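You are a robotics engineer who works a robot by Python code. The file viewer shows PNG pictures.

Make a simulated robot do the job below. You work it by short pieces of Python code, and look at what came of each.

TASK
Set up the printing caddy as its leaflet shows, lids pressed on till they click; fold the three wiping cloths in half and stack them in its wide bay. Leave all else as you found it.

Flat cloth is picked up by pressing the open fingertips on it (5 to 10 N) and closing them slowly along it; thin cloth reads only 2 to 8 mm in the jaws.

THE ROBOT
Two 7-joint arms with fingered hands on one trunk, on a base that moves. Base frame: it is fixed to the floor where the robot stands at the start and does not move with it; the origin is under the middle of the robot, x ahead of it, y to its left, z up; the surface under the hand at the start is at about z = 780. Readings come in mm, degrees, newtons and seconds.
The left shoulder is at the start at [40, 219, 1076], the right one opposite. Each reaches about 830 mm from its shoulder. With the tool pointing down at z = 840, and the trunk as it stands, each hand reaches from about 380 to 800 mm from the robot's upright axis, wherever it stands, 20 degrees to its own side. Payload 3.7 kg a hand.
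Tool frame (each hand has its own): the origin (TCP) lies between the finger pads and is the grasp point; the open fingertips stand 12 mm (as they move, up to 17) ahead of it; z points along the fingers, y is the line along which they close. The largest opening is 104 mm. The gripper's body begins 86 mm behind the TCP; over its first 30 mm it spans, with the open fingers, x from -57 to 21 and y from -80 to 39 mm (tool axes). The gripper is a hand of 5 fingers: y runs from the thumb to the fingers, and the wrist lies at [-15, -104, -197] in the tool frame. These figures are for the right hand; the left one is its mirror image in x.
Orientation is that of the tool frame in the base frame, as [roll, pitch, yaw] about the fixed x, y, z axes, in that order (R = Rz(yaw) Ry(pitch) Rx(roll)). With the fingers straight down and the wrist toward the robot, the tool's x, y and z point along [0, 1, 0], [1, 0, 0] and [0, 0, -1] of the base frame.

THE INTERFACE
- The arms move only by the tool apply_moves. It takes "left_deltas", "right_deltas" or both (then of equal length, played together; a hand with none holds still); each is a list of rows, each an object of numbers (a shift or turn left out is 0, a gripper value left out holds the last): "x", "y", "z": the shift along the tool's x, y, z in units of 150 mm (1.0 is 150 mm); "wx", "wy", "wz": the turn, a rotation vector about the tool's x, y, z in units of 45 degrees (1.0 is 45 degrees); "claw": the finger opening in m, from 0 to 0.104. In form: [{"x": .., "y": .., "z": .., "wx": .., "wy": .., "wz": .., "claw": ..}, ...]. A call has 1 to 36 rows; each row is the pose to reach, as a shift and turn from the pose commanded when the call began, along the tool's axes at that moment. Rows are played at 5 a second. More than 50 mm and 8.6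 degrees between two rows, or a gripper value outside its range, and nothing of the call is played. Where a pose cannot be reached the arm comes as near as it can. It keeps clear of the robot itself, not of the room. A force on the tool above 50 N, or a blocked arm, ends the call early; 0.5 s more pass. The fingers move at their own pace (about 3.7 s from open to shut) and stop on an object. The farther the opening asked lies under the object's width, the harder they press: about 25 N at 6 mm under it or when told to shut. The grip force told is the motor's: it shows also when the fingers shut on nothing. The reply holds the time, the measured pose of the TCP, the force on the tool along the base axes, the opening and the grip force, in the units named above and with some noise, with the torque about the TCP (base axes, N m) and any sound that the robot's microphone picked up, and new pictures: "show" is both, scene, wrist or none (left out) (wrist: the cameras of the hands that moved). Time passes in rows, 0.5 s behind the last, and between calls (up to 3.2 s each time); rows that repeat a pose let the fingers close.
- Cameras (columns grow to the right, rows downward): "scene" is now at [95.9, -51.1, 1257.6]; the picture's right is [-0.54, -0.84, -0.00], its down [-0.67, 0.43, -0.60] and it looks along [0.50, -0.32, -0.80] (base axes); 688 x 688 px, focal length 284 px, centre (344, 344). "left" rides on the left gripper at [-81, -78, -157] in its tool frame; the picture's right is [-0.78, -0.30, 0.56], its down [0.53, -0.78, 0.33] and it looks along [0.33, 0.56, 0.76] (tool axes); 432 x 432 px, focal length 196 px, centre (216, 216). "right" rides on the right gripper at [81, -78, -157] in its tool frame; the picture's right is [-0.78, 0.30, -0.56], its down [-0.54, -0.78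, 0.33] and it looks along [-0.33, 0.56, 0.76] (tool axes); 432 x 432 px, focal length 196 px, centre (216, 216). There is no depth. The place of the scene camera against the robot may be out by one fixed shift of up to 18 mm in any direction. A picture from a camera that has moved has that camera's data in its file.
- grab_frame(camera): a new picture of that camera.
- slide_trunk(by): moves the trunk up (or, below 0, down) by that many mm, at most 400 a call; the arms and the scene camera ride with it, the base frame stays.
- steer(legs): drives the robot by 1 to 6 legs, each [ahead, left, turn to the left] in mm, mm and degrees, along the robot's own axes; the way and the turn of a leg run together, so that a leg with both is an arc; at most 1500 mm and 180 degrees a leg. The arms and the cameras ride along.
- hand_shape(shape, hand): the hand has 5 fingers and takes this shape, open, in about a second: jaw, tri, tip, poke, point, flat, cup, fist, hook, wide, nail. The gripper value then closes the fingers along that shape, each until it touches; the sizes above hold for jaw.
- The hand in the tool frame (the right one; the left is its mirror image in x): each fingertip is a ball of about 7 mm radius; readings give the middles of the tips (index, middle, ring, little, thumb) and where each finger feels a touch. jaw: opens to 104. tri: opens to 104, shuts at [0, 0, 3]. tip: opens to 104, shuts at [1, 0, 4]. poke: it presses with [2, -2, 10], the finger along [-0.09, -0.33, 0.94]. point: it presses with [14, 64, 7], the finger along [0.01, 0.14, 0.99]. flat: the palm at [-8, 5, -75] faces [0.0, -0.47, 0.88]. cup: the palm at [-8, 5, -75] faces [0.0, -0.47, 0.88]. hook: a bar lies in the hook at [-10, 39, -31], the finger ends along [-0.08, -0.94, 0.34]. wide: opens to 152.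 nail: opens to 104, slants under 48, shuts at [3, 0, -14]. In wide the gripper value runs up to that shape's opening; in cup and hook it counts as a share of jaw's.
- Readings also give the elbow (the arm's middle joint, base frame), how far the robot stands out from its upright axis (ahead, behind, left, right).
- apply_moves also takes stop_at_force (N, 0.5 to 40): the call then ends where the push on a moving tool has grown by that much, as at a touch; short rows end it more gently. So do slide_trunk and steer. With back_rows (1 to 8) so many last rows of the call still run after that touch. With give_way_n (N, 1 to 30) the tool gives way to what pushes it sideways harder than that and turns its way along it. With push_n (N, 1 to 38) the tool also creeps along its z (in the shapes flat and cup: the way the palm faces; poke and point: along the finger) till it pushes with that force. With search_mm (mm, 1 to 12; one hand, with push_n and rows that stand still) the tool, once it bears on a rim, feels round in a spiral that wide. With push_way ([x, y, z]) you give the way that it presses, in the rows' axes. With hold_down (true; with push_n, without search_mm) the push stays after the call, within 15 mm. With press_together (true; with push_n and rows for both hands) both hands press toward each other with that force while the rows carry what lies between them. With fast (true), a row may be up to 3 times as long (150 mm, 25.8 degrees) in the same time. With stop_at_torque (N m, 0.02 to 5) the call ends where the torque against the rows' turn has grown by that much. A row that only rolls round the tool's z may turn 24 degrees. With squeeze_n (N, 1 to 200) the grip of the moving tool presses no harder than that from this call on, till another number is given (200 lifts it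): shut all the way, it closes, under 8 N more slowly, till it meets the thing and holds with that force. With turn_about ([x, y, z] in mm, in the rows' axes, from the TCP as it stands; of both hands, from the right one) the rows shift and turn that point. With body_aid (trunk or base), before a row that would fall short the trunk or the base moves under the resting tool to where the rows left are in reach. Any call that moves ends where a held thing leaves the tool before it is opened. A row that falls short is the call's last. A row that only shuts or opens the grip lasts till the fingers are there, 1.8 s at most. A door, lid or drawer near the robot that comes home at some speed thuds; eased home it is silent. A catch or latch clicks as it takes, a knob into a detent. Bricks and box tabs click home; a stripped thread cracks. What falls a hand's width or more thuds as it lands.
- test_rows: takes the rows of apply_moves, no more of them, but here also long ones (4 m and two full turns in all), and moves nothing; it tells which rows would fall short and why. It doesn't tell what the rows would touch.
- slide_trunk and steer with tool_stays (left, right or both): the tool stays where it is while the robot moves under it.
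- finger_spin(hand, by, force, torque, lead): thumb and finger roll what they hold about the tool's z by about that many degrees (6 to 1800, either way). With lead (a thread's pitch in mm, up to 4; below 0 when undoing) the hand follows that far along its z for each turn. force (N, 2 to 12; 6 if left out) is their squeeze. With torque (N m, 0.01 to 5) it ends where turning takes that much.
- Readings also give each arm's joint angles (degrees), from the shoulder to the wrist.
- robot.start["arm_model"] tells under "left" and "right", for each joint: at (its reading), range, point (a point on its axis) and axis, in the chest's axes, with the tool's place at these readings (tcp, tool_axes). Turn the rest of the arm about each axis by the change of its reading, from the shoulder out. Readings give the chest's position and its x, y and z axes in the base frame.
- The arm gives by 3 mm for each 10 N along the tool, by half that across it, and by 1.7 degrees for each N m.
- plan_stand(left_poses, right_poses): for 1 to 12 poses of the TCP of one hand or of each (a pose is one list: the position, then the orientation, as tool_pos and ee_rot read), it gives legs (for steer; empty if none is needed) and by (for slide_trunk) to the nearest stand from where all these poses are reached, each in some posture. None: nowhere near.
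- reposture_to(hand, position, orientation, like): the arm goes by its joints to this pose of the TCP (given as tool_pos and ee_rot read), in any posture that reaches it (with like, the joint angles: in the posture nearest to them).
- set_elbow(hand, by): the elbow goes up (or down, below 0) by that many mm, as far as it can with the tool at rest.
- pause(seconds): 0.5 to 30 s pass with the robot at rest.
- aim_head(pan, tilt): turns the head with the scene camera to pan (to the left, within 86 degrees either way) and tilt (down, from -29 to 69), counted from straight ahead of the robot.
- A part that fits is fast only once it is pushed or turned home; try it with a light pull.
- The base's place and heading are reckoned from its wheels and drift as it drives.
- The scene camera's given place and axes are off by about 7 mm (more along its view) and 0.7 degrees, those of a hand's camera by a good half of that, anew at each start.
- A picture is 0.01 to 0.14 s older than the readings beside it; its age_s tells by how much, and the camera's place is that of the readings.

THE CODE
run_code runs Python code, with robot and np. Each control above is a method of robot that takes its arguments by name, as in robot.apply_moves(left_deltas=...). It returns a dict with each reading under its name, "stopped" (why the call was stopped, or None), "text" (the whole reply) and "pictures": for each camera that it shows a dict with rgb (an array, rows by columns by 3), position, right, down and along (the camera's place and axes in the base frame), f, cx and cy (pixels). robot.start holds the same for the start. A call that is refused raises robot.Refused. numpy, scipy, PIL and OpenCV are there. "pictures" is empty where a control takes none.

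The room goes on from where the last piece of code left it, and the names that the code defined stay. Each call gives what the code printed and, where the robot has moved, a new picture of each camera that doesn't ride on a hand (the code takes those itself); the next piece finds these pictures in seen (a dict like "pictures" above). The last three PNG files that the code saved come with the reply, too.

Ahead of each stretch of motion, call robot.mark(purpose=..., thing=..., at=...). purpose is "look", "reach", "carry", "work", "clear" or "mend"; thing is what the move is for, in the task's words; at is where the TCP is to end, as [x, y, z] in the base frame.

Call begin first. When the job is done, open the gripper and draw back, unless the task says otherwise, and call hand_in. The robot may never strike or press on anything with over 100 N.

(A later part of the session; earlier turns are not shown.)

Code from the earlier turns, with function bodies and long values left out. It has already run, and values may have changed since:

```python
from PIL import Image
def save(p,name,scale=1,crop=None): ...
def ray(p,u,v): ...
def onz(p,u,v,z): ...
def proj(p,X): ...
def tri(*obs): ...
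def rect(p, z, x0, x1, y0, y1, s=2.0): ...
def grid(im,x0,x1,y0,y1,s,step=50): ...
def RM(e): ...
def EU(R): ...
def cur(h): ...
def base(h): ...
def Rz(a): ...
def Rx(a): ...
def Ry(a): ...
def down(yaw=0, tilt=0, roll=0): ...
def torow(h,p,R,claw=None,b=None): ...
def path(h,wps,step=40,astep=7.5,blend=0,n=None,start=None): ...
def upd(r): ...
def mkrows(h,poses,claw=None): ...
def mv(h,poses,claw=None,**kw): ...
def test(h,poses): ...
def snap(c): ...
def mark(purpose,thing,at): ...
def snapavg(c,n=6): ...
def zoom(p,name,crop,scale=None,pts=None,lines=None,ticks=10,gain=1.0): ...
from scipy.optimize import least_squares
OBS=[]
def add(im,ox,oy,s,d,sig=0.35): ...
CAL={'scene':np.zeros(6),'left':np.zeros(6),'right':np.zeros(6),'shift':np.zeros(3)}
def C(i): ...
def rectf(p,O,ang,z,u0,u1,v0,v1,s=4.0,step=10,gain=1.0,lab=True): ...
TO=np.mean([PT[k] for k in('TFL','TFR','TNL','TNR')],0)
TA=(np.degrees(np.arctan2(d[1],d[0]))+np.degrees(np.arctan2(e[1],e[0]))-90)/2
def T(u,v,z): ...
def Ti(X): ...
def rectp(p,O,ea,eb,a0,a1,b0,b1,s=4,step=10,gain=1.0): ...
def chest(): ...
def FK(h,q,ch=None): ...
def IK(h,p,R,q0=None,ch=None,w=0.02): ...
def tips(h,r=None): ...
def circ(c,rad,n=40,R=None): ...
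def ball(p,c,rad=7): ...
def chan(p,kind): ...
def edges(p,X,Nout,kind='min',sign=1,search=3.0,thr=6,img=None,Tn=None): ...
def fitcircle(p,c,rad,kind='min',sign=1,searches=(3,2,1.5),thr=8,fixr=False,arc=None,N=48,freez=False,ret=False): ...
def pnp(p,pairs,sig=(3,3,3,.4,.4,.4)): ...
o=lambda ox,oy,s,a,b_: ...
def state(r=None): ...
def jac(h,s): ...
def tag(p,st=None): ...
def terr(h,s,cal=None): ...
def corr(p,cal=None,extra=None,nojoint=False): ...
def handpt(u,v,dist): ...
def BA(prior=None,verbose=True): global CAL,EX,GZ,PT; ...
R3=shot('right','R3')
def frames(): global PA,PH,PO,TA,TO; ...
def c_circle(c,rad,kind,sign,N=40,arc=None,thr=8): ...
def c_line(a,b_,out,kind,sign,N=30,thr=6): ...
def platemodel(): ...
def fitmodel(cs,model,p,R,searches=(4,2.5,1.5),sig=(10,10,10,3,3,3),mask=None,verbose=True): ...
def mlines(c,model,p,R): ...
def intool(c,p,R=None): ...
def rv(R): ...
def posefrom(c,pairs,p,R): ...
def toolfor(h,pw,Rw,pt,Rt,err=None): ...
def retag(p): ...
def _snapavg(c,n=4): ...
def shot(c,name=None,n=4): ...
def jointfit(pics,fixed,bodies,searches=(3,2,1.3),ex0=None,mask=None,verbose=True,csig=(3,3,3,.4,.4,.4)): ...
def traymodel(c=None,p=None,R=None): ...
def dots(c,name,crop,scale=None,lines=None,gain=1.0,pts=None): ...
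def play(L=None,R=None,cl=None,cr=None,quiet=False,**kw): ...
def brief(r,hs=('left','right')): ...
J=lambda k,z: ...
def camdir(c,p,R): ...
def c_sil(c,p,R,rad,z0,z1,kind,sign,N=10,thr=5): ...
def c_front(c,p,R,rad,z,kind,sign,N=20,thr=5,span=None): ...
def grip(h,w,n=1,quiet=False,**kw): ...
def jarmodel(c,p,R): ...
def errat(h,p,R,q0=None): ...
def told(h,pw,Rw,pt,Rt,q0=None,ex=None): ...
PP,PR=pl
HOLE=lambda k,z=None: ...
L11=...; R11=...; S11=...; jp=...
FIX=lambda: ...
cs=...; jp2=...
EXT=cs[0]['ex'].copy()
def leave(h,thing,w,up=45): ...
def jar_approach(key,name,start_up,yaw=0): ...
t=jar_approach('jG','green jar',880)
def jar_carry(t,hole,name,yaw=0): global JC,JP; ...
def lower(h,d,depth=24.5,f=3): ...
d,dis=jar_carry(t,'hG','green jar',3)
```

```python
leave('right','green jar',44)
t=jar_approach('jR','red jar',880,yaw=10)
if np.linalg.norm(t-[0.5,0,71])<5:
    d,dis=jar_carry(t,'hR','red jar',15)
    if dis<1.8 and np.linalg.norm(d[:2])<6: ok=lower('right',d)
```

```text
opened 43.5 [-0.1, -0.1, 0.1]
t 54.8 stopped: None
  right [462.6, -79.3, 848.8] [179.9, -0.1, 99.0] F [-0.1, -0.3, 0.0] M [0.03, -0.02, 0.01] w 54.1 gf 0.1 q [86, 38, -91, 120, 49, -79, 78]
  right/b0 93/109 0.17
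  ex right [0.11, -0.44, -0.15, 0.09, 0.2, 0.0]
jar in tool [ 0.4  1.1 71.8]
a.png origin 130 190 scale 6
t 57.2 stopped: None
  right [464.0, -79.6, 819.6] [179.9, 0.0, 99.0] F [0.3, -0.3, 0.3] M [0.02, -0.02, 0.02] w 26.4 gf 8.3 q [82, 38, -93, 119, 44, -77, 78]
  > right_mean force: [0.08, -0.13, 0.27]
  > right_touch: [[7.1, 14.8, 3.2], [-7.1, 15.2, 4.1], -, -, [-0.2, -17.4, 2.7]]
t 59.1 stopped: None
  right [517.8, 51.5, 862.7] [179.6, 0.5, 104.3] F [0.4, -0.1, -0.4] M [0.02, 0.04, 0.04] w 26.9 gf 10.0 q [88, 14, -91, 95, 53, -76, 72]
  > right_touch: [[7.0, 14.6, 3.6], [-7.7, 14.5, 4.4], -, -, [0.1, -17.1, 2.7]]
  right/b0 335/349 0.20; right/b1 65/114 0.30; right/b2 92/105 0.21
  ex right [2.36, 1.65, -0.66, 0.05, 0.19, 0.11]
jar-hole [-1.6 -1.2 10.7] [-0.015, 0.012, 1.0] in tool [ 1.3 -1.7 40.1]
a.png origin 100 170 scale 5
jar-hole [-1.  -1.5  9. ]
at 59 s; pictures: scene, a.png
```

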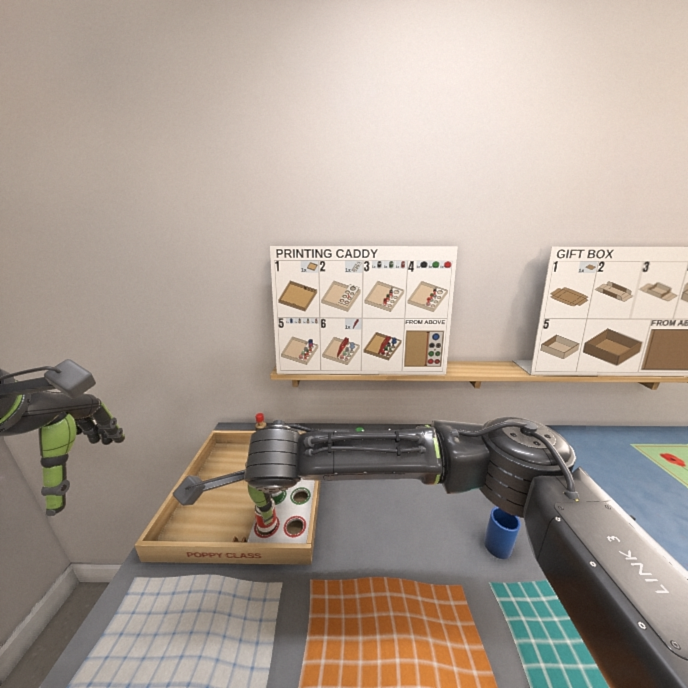

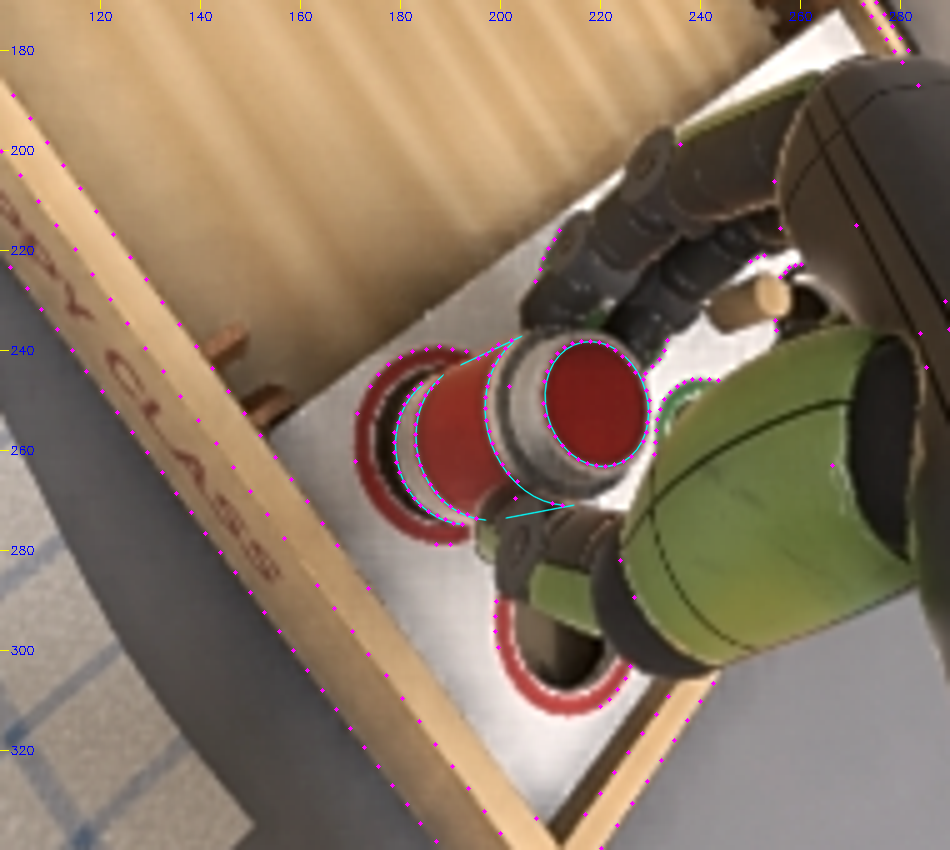

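```python
P=shot('right'); S=shot('scene'); L=shot('left')
cs,(pl,jp)=jointfit([P,S,L],[(traymodel,TO,Rz(TA))],[(platemodel(),PP,PR,(2,2,.3,.1,.1,.5)),(jarmodel,HOLE('hR')+d,np.eye(3),(5,5,3,3,3,.1))],ex0=[c_['ex'] for c_ in JC])
print('plate',Ti(pl[0]),Ti(PP),np.round(EU(Rz(-TA)@pl[1]),2).tolist()); PP,PR=pl
d=jp[0]-HOLE('hR'); print(d)
ok=lower('right',d)
```

```text
right/b0 335/348 0.20; right/b1 82/111 0.23; right/b2 88/107 0.20; scene/b0 327/359 0.22; scene/b1 141/178 0.19; scene/b2 60/76 0.18; left/b0 345/352 0.15; left/b1 147/154 0.20; left/b2 80/104 0.19
  ex right [2.42, 1.95, -0.46, -0.07, 0.21, 0.1]
  ex scene [1.59, 3.43, 1.03, -0.18, 0.03, 0.0]
  ex left [1.7, 3.14, -2.03, -0.27, -0.07, 0.1]
plate [ -0.2 -89.6 813.8] [ -0.8 -89.6 813.9] [0.06, 0.28, -0.11]
[-1.5 -1.4  9.2]
t 61.6 stopped: stopped in row 9 (right hand): the force on the tool changed by as much as was asked; the commanded pose now lies on the row's line, as far along as the tool got
  right [519.1, 54.3, 829.3] [179.6, 0.3, 104.4] F [0.4, -0.1, 1.0] M [-0.01, 0.01, 0.01] w 27.0 gf 10.2 q [85, 13, -92, 94, 49, -74, 73]
  > right_touch: [[6.7, 15.4, 3.6], [-6.9, 13.5, 3.9], -, -, [0.1, -16.8, 2.6]]
sank 33.3 expected 33.7
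at 62 s; pictures: scene
```

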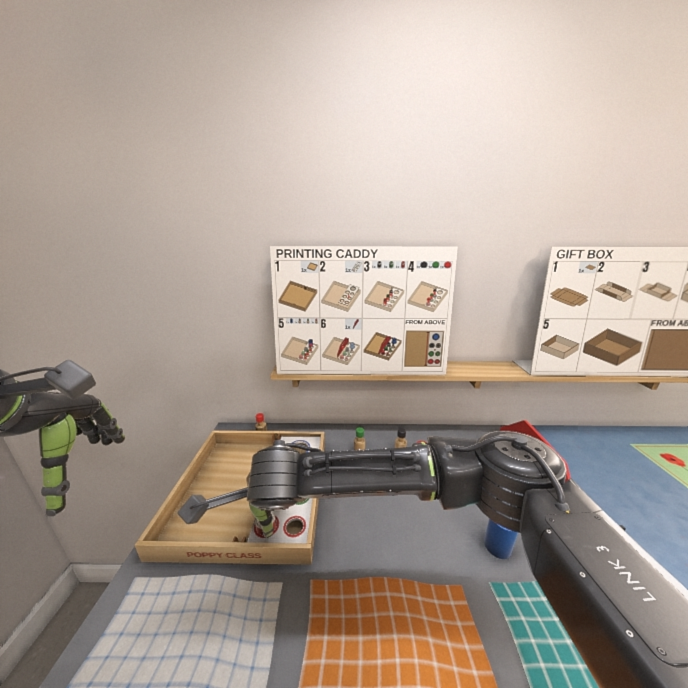

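```python
c3=corr(R3,CAL,EX['R2']); c2=C('R2'); z0=GZ['tab']
print(PT['lR'],PT['lK'],PT['lG'])
def lidmodel_(rad,h,col,bottom=True):
    def m(c,p,R):
        a,d=camdir(c,p,R); ph=np.degrees(np.arccos(rad/np.hypot(d[0],d[1])))
        kind,sg=(col,-1) if col!='black' else ('lum',1)
        out=[c_circle([0,0,h],rad,kind,sg,24,(a+ph+5,a+360-ph-5),4), c_front(c,p,R,rad,h,'lum' if col=='black' else (lambda a_:a_.max(2)),-1,thr=2.5)]
        if bottom: out.append(c_front(c,p,R,rad,0,kind,sg,thr=3))
        return out
    return m
for nm,c,crop in(('a.png',c3,(245,315,305,375)),('b.png',c2,(215,310,270,365))):
    zoom(c,nm,crop,14,lines=[proj(c,circ(np.r_[PT['lR'][:2]+[1.5,0],z0+z],r_)) for z,r_ in((0,17),(9,17))],gain=1.3)
def fitlid(cams,p,col,rad=17,h=9):
    x=np.r_[p[:2],rad,h,z0]
    for s in(3,2,1.5):
        D=[]
        for c in cams:
            P_=np.r_[x[:2],x[4]]
            for m in lidmodel_(x[2],x[3],col)(c,P_,np.eye(3)):
                e,n,ok,_=edges(c,P_+m['X'],m['N'],m['kind'],m['sign'],s,m['thr'],None,m['T']); D.append((c,(m['X']/[x[2],x[2],x[3]])[ok],e[ok],n[ok]))
        so=least_squares(lambda y:np.concatenate([((proj(c,np.r_[y[:2],y[4]]+U*[y[2],y[2],y[3]])-e)*n).sum(1) for c,U,e,n in D]+[[(y[4]-z0)/2]]),x,loss='cauchy',f_scale=.3); x=so.x
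    print(np.round(x,2).tolist(),(np.abs(so.fun)<.5).mean()); return x
for cams in([c3],[c2],[c2,C('L0'),C('R9'),C('S1')]): fitlid(cams,PT['lR']+[1.5,0,0],'red')
fitlid([C('R1'),C('S1')],PT['lG'],'green'); fitlid([C('R1'),C('S1'),C('S0')],PT['lK'],'black')
c=C('R5'); zoom(c,'c.png',(195,145,275,205),14,gain=1.2);
```

```text
[ 694.5 -334.8  788.1] [ 591.4 -448.3  788.1] [ 520.  -435.8  788.1]
a.png origin 245 315 scale 14
b.png origin 215 310 scale 14
[693.38, -334.61, 17.66, 11.54, 779.5] 1.0
[693.11, -334.84, 17.69, 11.21, 779.5] 0.9538461538461539
[693.94, -334.79, 17.7, 10.01, 779.86] 0.7587548638132295
[520.7, -436.43, 17.61, 1.46, 786.24] 0.9767441860465116
[592.57, -449.32, 17.48, 10.84, 776.67] 0.9608938547486033
c.png origin 195 145 scale 14
at 62 s; pictures: a.png, b.png, c.png
```

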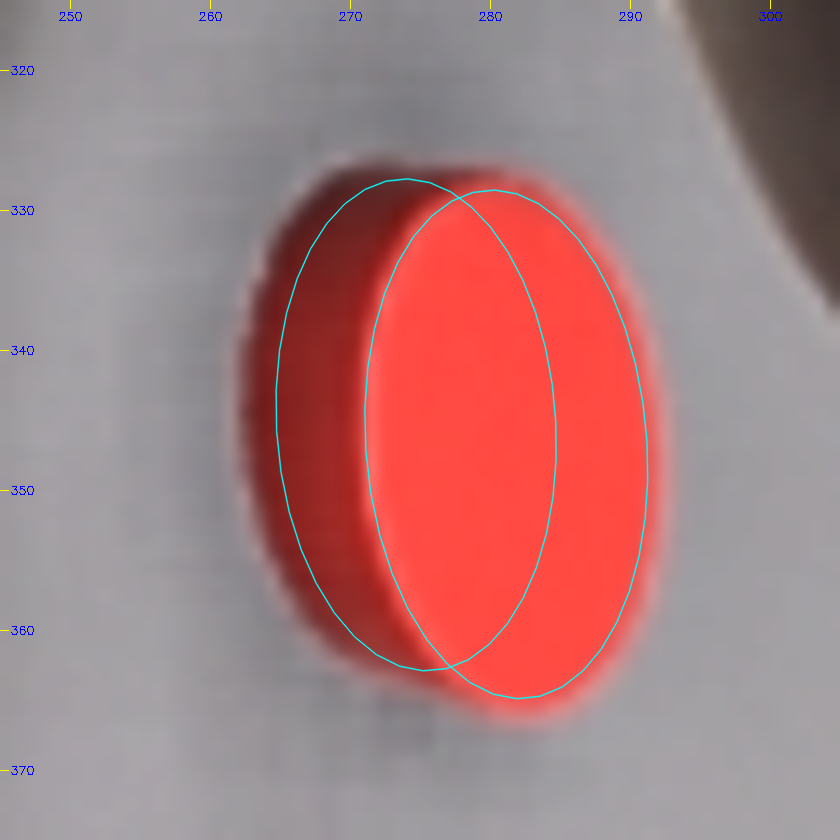

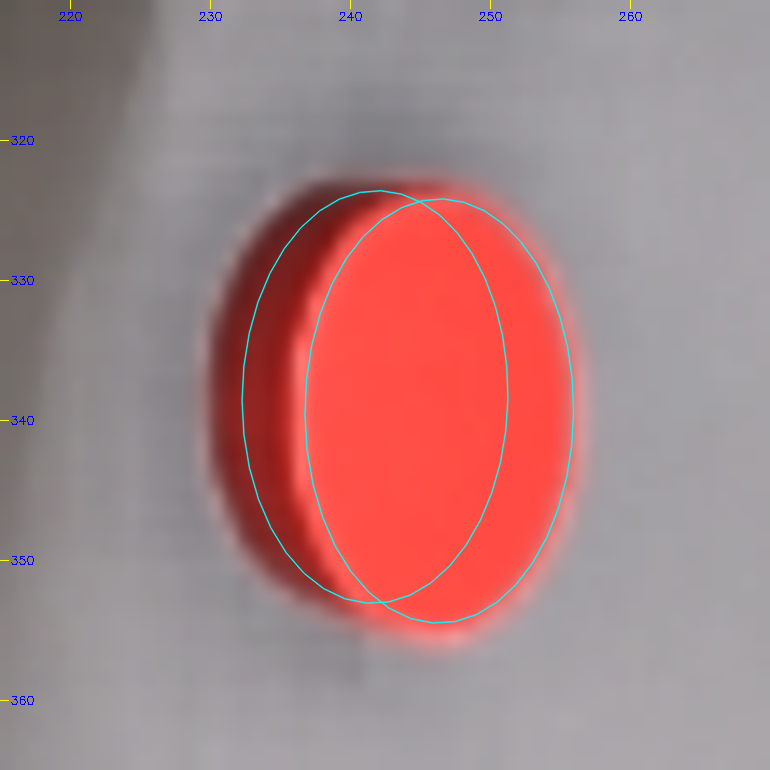

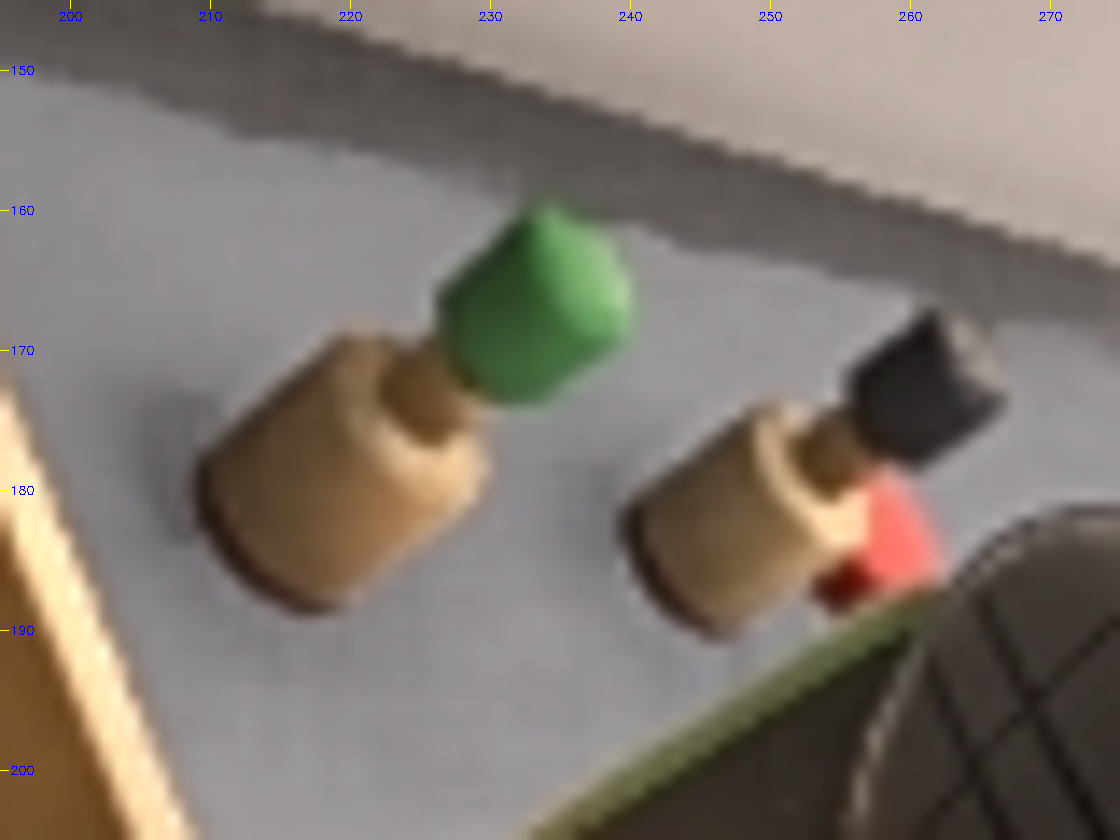

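```python
LR,LH=17.55,11.0
def lidmodel(col,bottom=True): return lidmodel_(LR,LH,col,bottom)
def onz_from(k,ims,z):
    return np.mean([onz(C(o_[0]),o_[2],o_[3],z) for o_ in OBS if o_[1]==k and o_[0] in ims],0)
LID={'black':np.r_[onz_from('lK',('S0','S1','R1'),z0+LH)[:2],z0],'green':np.r_[onz_from('lG',('S0','S1','R1'),z0+LH)[:2],z0],'red':np.array([693.3,-334.7,z0])}
LID['black'][:2]+=[1.5,-1]; LID['green'][:2]+=[1.5,-1]; print(LID)
def lid_approach(col,up,yaw,q0,via=[]):
    p0,Rr=base('right')
    pg,Rg=told('right',LID[col],np.eye(3),np.array([0.8,0,36.]),down(yaw).T,q0)
    ps=path('right',[(np.r_[p0[:2],up],Rr)]+via+[(np.r_[pg[:2],up],Rg),(pg,Rg)],blend=18,step=38)
    mark('reach',col+' lid',pg-[0,0,24])
    r=mv('right',ps,claw=[46]+[56]*(len(ps)-1))
    P=shot('right')
    cs,(jp,)=jointfit([P],[],[(lidmodel(col),LID[col],np.eye(3),(.3,.3,.3,.1,.1,.1))],searches=(5,3,2,1.3),csig=(4,4,1.5,.2,.2,.2))
    t=intool(cs[0],jp[0]); print('lid in tool',t)
    dots(cs[0],'a.png',(130,190,270,320),6,lines=mlines(cs[0],lidmodel(col)(cs[0],*jp),*jp),gain=1.3)
    return t,P
leave('right','red jar',41)
t,R12=lid_approach('black',885,-10,[75,70,-80,85,70,-60,50])
save(R12,'b.png',2)
```

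```text
{'black': array([ 590.5, -447.8,  779.5]), 'green': array([ 519.7, -435.5,  779.5]), 'red': array([ 693.3, -334.7,  779.5])}
opened 41.4 [0.1, -0.2, 0.0]
t 67.4 stopped: None
  right [589.1, -452.8, 811.4] [-179.8, 0.5, 79.4] F [0.2, -0.4, -0.2] M [0.05, -0.02, 0.05] w 54.1 gf 0.0 q [80, 64, -87, 77, 68, -50, 32]
  right/b0 57/60 0.22
  ex right [-0.06, -0.63, -1.71, -0.04, -0.03, 0.0]
lid in tool [ 2.8  1.8 33.7]
a.png origin 130 190 scale 6
at 67 s; pictures: scene, a.png, b.png
```

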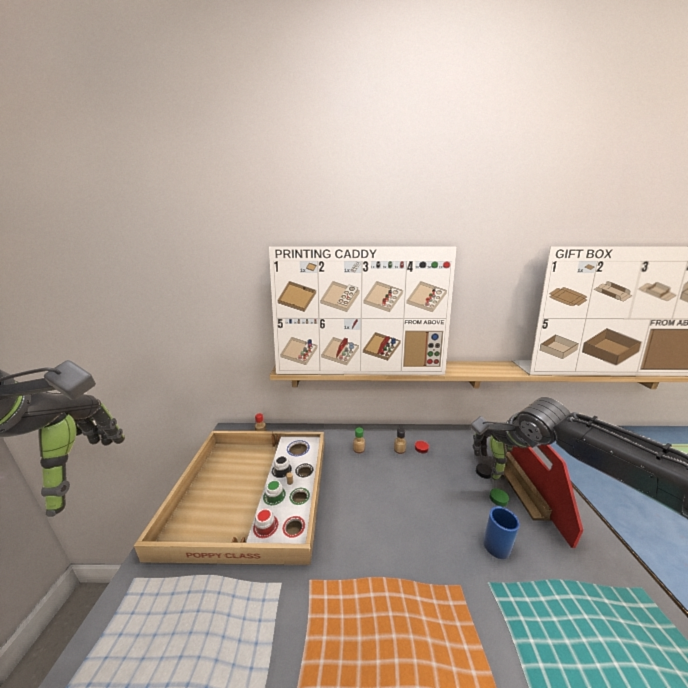

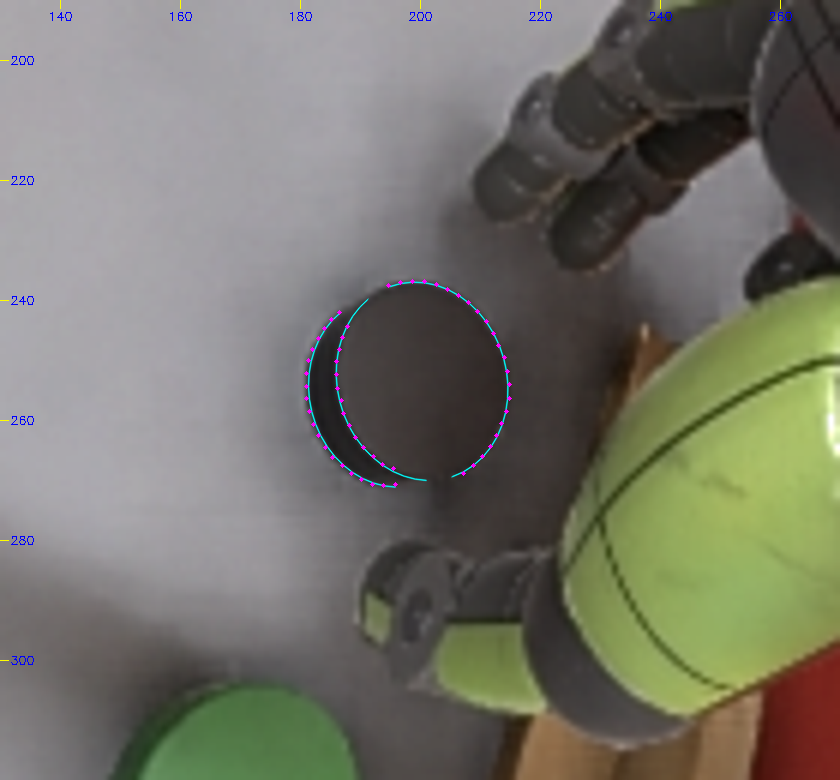

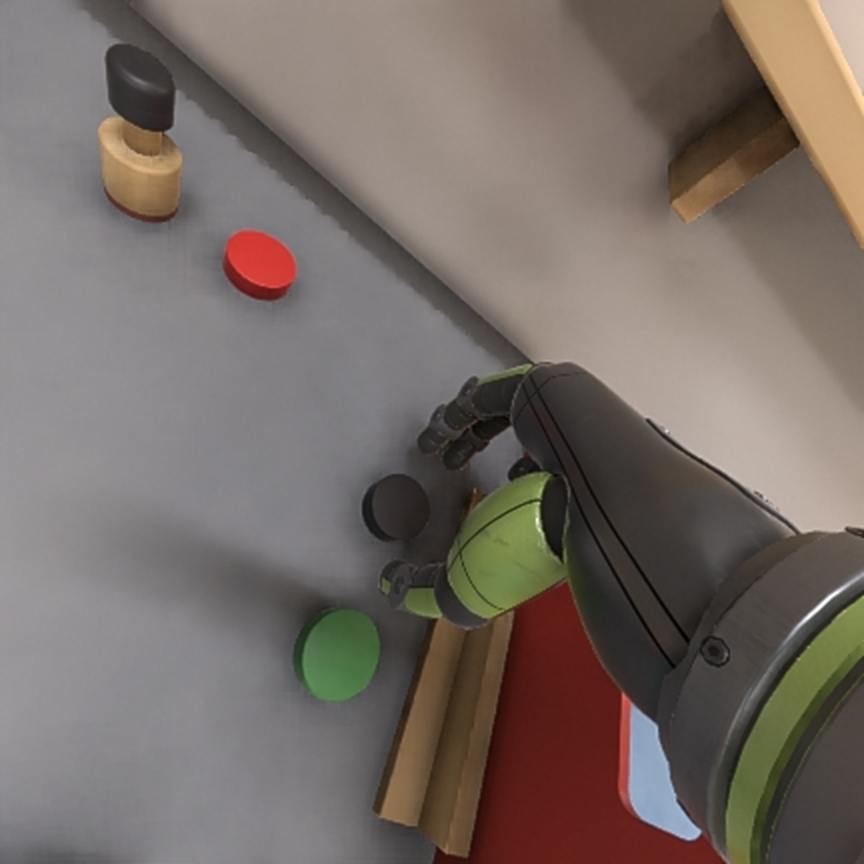

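```python
def lid_grip(t,col):
    p0,Rr=base('right'); a=p0+Rr@np.array([t[0]-0.8,t[1]+0.3,0]); D=t[2]-11.3
    mark('reach',col+' lid',a-[0,0,D])
    r=mv('right',[(a-[0,0,s],Rr) for s in(D*0.35,D*0.7,D-2,D,D+2,D+4)],claw=[50,47,46,46,46,46],stop_at_force=2)
    print('sank',p0[2]-r['right_tool_pos'][2],'exp',D, r['right_fingertips'])
    r=grip('right',0,squeeze_n=12)
    if r['right_grasp_force']<4: r=grip('right',0,squeeze_n=12)
    return r
r=lid_grip(t,'black'); print(r['right_fingertips'])
P=shot('right'); zoom(P,'a.png',(150,200,260,310),8,gain=1.6);
```

```text
t 69.5 stopped: stopped in row 6 (right hand): the force on the tool changed by as much as was asked; the commanded pose now lies on the row's line, as far along as the tool got
  right [591.9, -450.9, 788.6] [-179.9, 0.5, 79.5] F [0.2, -0.3, 1.0] M [0.01, -0.05, 0.04] w 45.8 gf 0.1 q [77, 62, -88, 76, 67, -47, 33]
  > right_touch: [-, [-12.6, 28.7, 12.3], -, -, -]
sank 22.799999999999955 exp 22.361168636022615 [[8.8, 30.5, 4.0], [-9.3, 30.6, 3.3], [-25.1, -7.0, -55.5], [-37.0, -8.4, -61.5], [-0.1, -31.3, 2.8]]
t 71.0 stopped: None
  right [591.9, -450.5, 788.6] [-179.8, 0.5, 79.4] F [0.3, -0.5, 0.9] M [0.06, -0.02, 0.02] w 28.0 gf 12.0 q [77, 62, -88, 76, 67, -47, 33]
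  > right_mean force: [-0.13, -0.4, 1.29]
  > right_touch: [[8.4, 15.8, 4.6], [-8.1, 16.2, 2.5], -, -, [-0.6, -17.9, 2.8]]
[[9.1, 19.8, 4.4], [-9.6, 21.3, 4.3], [-25.1, -6.6, -60.0], [-35.8, -8.0, -66.1], [0.5, -22.7, 2.9]]
a.png origin 150 200 scale 8
at 71 s; pictures: scene, a.png
```

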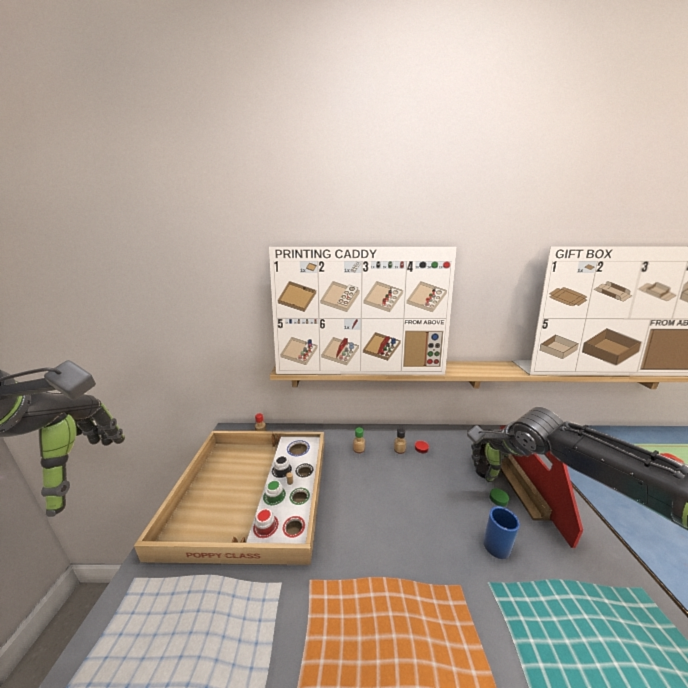

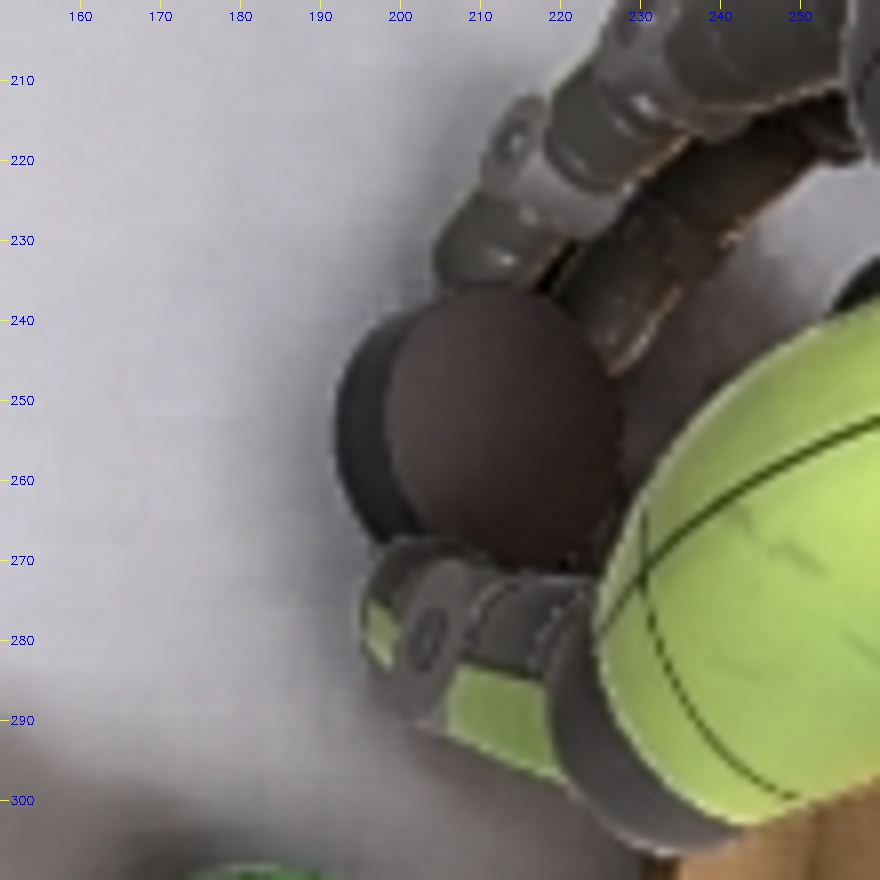

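```python
ZF=789.6
def jarin(c,p,R):
    return [c_circle([0,0,53],11.5,'min',1,36),c_front(c,p,R,17,40.8,'min',-1)]+c_sil(c,p,R,17,28,40,'min',1,5)
JH={'black':'hK','green':'hG','red':'hR'}
S=shot('scene',n=6); L=shot('left',n=6)
cs,b=jointfit([S,L],[(traymodel,TO,Rz(TA))],[(platemodel(),PP,PR,(2,2,.3,.1,.1,.5))]+[(jarin,HOLE(JH[k],ZF),np.eye(3),(1.5,1.5,1,.1,.1,.1)) for k in JH],csig=(2,2,2,.3,.3,.3))
PP,PR=b[0]; print(Ti(PP),EU(Rz(-TA)@PR)); JAR={k:b[i+1][0] for i,k in enumerate(JH)}; print({k:JAR[k]-HOLE(JH[k],ZF) for k in JH})
def lid_carry(col,yaw):
    global JC
    p0,Rr=base('right'); pt=np.array([0.8,-0.5,11.3]); Rt=down(0).T
    pg,Rg=told('right',JAR[col]+[0,0,53+7],Rz(yaw),pt,Rt,[88,2,-88,57,56,-70,61],EXT*[.9,.9,.9,1,.7,1])
    ps=path('right',[(np.r_[p0[:2],p0[2]+40],Rr),(np.r_[p0[:2]+[0,45],885],Rr),(np.r_[pg[:2],890],Rg),(pg,Rg)],blend=16,step=38)
    mark('carry',col+' lid',pg-[0,0,12])
    mv('right',ps)
    return lid_measure(col)
def lid_measure(col,guess=None):
    global JC
    pt=np.array([0.8,-0.5,11.3]); Rt=down(0).T
    P=shot('right'); S=shot('scene'); L=shot('left'); c=corr(P,CAL,EXT)
    cs,(lp,)=jointfit([P],FIX(),[(lidmodel(col),c['tp']+c['tR']@pt,c['tR']@Rt,(3,3,1,1.5,1.5,.1))],searches=(3,2,1.3),ex0=[EXT])
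    print('lid-jar',lp[0]-JAR[col]-[0,0,53],lp[1][:,2].round(3).tolist(),'in tool',intool(cs[0],lp[0]))
    cs,(lp2,jp)=jointfit([P,S,L],FIX(),[(lidmodel(col),lp[0],lp[1],(3,3,1,1.5,1.5,.1)),(jarin,JAR[col],np.eye(3),(1,1,.3,.1,.1,.1))],searches=(2,1.3),ex0=[cs[0]['ex'],np.zeros(6),np.zeros(6)])
    print('lid-jar',lp2[0]-jp[0]-[0,0,53],lp2[1][:,2].round(3).tolist(),'jar moved',jp[0]-JAR[col])
    ims=[]
    for c in cs:
        u=proj(c,lp2[0]); w=32 if c['cam']=='right' else 20
        ims.append(zoom(c,None,(u[0]-w,u[1]-w,u[0]+w,u[1]+w),440/(2*w),lines=mlines(c,lidmodel(col)(c,*lp2),*lp2)+mlines(c,jarin(c,*jp)[1:],*jp),gain=1.3,ticks=0)[:430,:430])
    Image.fromarray(np.hstack(ims)).save('a.png'); JC=cs
    return lp2[0]-jp[0]-[0,0,53],lp2[1]
d,Rl=lid_carry('black',0)
```

```text
scene/b0 418/435 0.22; scene/b1 247/248 0.17; scene/b2 57/61 0.27; scene/b3 56/57 0.25; scene/b4 54/57 0.23; left/b0 370/372 0.16; left/b1 218/223 0.20; left/b2 53/57 0.17; left/b3 53/57 0.24; left/b4 54/58 0.16
  ex scene [1.92, 2.41, 0.62, -0.12, 0.03, 0.07]
  ex left [1.83, 3.39, -1.97, -0.3, -0.03, 0.06]
[ -0.3 -89.2 814. ] [ 0.1  0.3 -0.2]
{'black': array([-0.1, -1.3, -0.2]), 'green': array([-0.1, -0.6, -0.3]), 'red': array([-0.1,  0.6,  0.1])}
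t 75.1 stopped: None
  right [647.9, 25.2, 860.4] [179.5, 0.2, 89.3] F [0.0, -0.1, -0.3] M [0.02, -0.04, 0.01] w 27.5 gf 12.5 q [87, 4, -88, 59, 54, -70, 62]
  > right_touch: [[6.8, 14.5, 3.1], [-7.2, 15.7, 2.7], -, -, [-1.1, -18.2, 3.6]]
  right/b0 167/173 0.15; right/b1 170/186 0.16; right/b2 35/40 0.14
  ex right [2.83, 2.34, -0.57, 0.01, 0.29, 0.14]
lid-jar [-1.8  0.2  9.4] [-0.016, 0.001, 1.0] in tool [ 0.8 -1.7 10.9]
  right/b0 167/173 0.14; right/b1 170/186 0.17; right/b2 34/40 0.15; right/b3 17/22 0.17; scene/b0 389/422 0.21; scene/b1 233/236 0.17; scene/b2 27/45 0.29; scene/b3 24/33 0.20; left/b0 323/338 0.16; left/b1 167/173 0.19; left/b2 28/38 0.20; left/b3 25/33 0.22
  ex right [2.79, 2.31, -0.6, 0.02, 0.26, 0.15]
  ex scene [1.76, 2.43, 1.01, -0.11, 0.04, 0.05]
  ex left [1.88, 3.41, -1.96, -0.29, -0.05, 0.04]
lid-jar [-1.5 -0.6  8.7] [-0.034, 0.005, 0.999] jar moved [ 0.   0.3 -0.3]
at 75 s; pictures: scene, a.png
```

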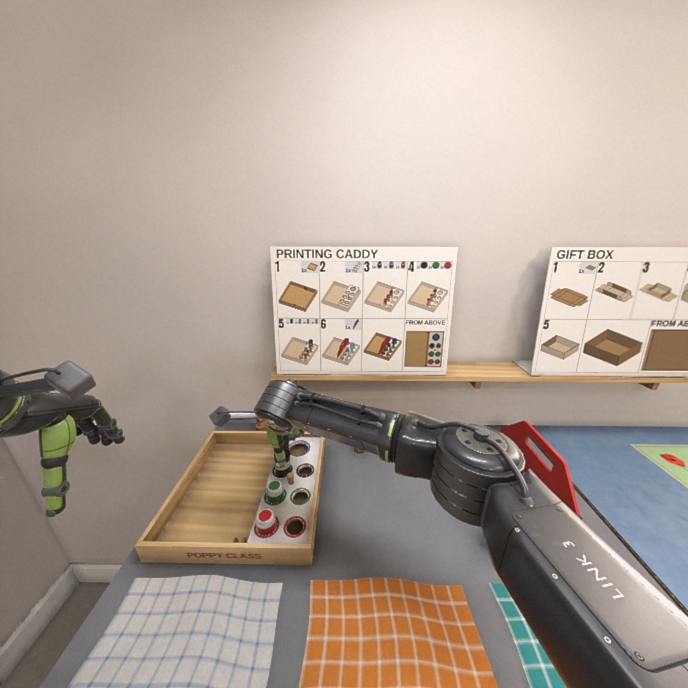

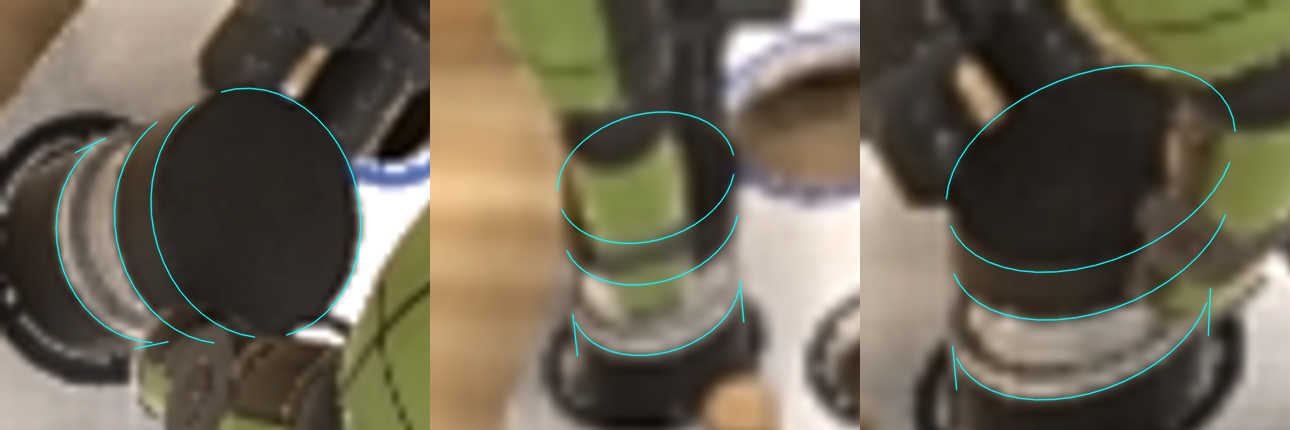

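```python
d=np.array([-1.6,-0.3,9.0])
p0,Rr=base('right'); a=p0-np.r_[d[:2],0]; ztop=p0[2]-d[2]
mark('carry','black lid',a-[0,0,d[2]+8])
r=mv('right',[(a-[0,0,s],Rr) for s in(3,6,8,10,12,14,16,18,20)],stop_at_force=4)
print('lid bottom below jar top',ztop-r['right_tool_pos'][2])
P=shot('right'); L=shot('left'); 
u=proj(corr(L,CAL,JC[2]['ex']),JAR['black']+[0,0,50])
Image.fromarray(np.hstack([zoom(P,None,(170,215,250,295),7,gain=1.4),zoom(L,None,(int(u[0])-20,int(u[1])-20,int(u[0])+20,int(u[1])+20),14,gain=1.4)])).save('a.png')
```

```text
t 77.4 stopped: stopped in row 9 (right hand): the force on the tool changed by as much as was asked; the commanded pose now lies on the row's line, as far along as the tool got
  right [649.3, 25.9, 845.7] [179.5, 0.2, 89.3] F [0.3, 0.1, 1.6] M [0.01, 0.01, 0.02] w 27.4 gf 11.9 q [86, 3, -89, 58, 53, -69, 62]
  > right_touch: [[7.4, 14.8, 1.9], [-7.3, 16.0, 3.3], -, -, [-2.4, -17.7, 1.7]]
lid bottom below jar top 5.699999999999932
at 78 s; pictures: scene, a.png
```

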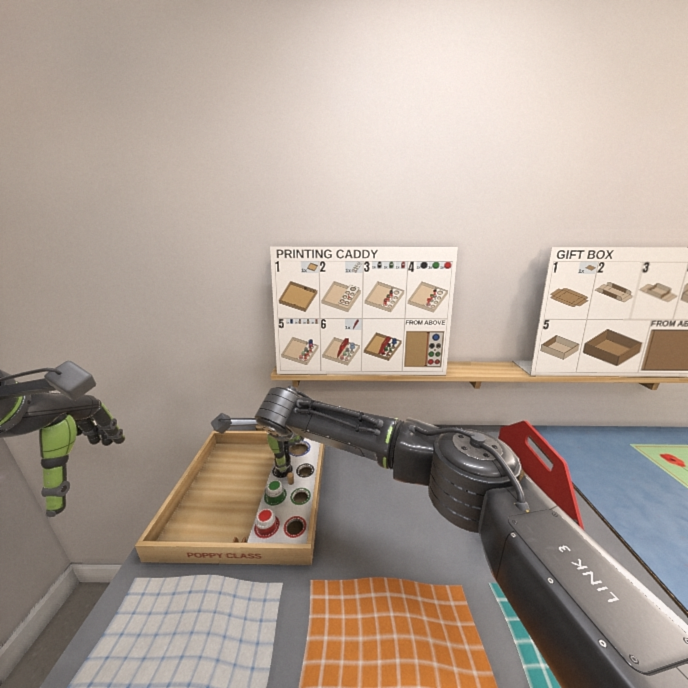

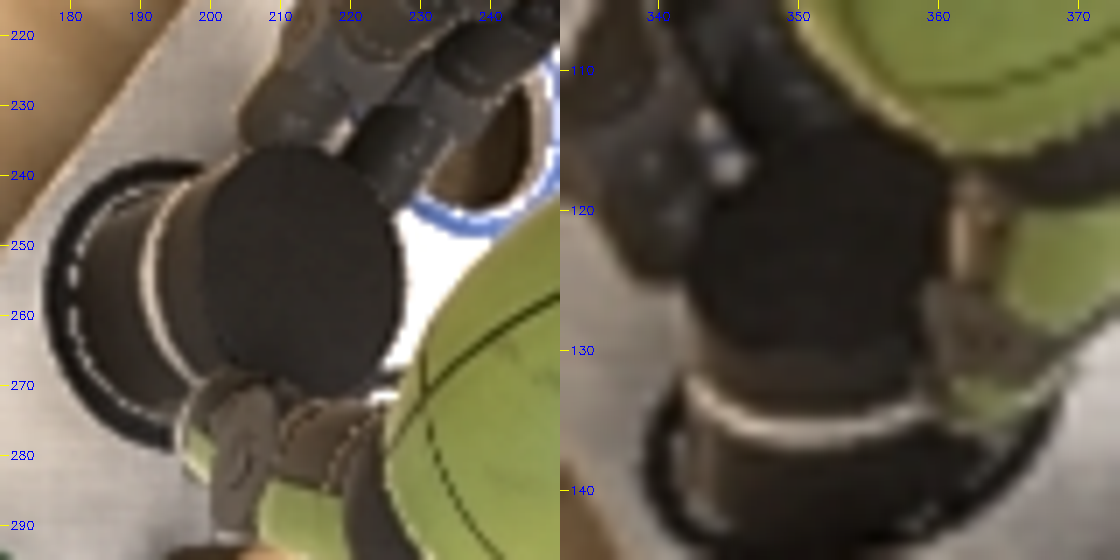

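```python
p0,Rr=base('right'); zc=p0[2]
mark('work','black lid',p0-[0,0,3])
r=mv('right',[(p0,Rr)]*2+[(p0-[0,0,s],Rr) for s in(1.5,3,4.5,6,7.5,9,10.5,12,13)],claw=0,squeeze_n=24,stop_at_force=30)
print('down',zc-r['right_tool_pos'][2],r['right_fingertips'])
P=shot('right'); L=shot('left'); 
Image.fromarray(np.hstack([zoom(P,None,(170,215,250,295),7,gain=1.4),zoom(L,None,(int(u[0])-20,int(u[1])-20,int(u[0])+20,int(u[1])+20),14,gain=1.4)])).save('a.png')
```

```text
t 80.2 stopped: None
  right [650.4, 26.7, 842.7] [178.9, -0.1, 89.5] F [-0.6, 1.0, 16.7] M [0.05, -0.02, 0.05] w 26.6 gf 24.1 q [85, 3, -89, 58, 52, -68, 62]
  > right_touch: [[7.2, 14.9, 2.7], [-8.8, 15.5, 2.5], -, -, [-0.6, -18.1, 1.8]]
down 3.0 [[8.1, 17.4, 3.5], [-8.4, 19.1, 2.3], [-25.1, -4.0, -64.7], [-37.2, -6.0, -70.4], [0.3, -22.4, 1.2]]
at 80 s; pictures: scene, a.png
```

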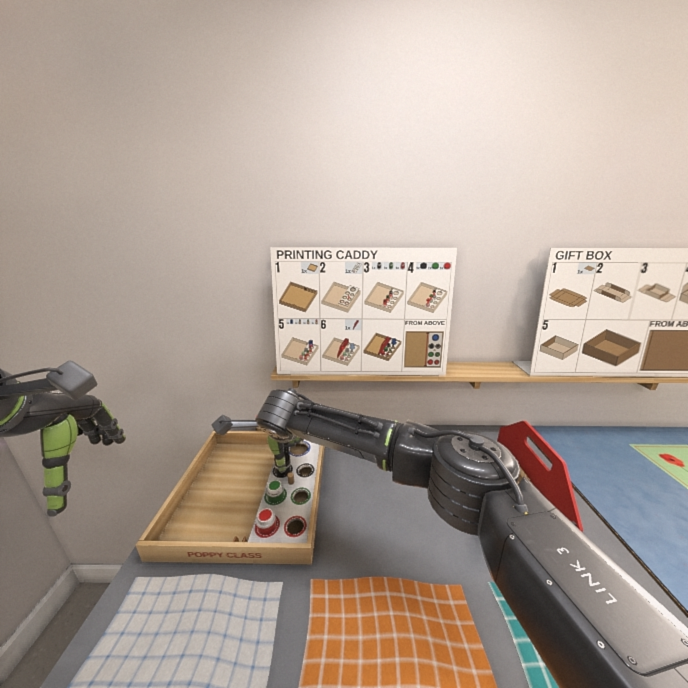

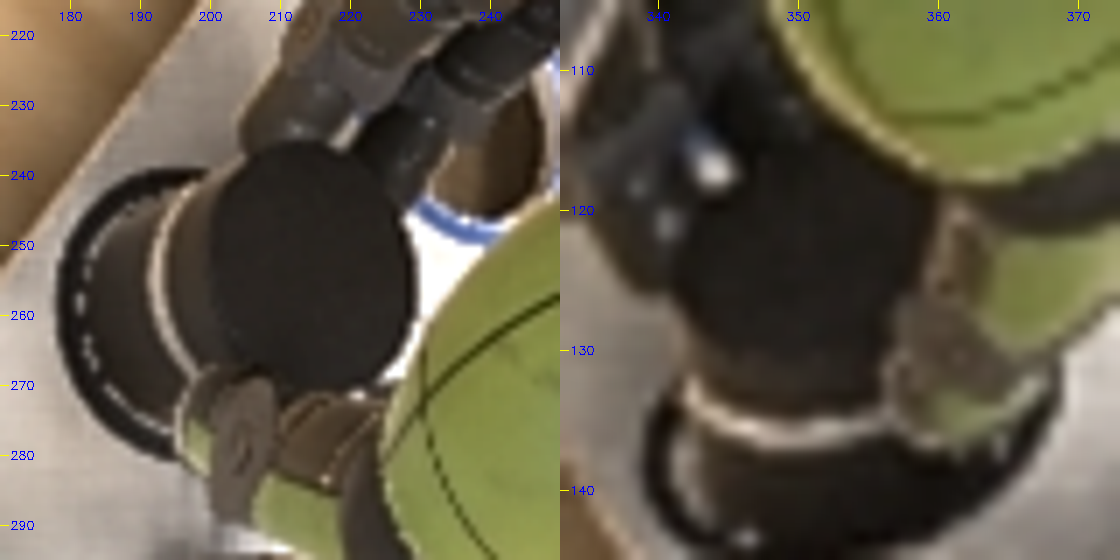

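```python
p0,Rr=base('right'); print(p0)
r=mv('right',[(p0-[0,0,s],Rr) for s in(1.5,3,4.5,6,7.5,9,10.5)],stop_at_force=17)
print('down',zc-r['right_tool_pos'][2],r['right_fingertips'])
P=shot('right'); L=shot('left'); 
Image.fromarray(np.hstack([zoom(P,None,(170,215,250,295),7,gain=1.4),zoom(L,None,(int(u[0])-20,int(u[1])-20,int(u[0])+20,int(u[1])+20),14,gain=1.4)])).save('a.png')
```

```text
[649.3  25.9 832.7]
t 81.9 stopped: None
  right [651.1, 27.6, 837.6] [178.6, -0.2, 89.5] F [-0.9, 1.8, 23.5] M [0.04, 0.0, 0.04] w 26.9 gf 24.5 q [84, 3, -89, 57, 51, -67, 63]
  > right_touch: [[7.6, 13.6, 3.4], [-8.1, 14.7, 2.2], -, -, [0.0, -18.0, 2.9]]
down 8.100000000000023 [[8.6, 18.3, 3.0], [-8.6, 19.0, 2.3], [-25.1, -4.0, -64.7], [-37.2, -6.0, -70.4], [1.7, -21.3, 2.0]]
at 82 s; pictures: scene, a.png
```

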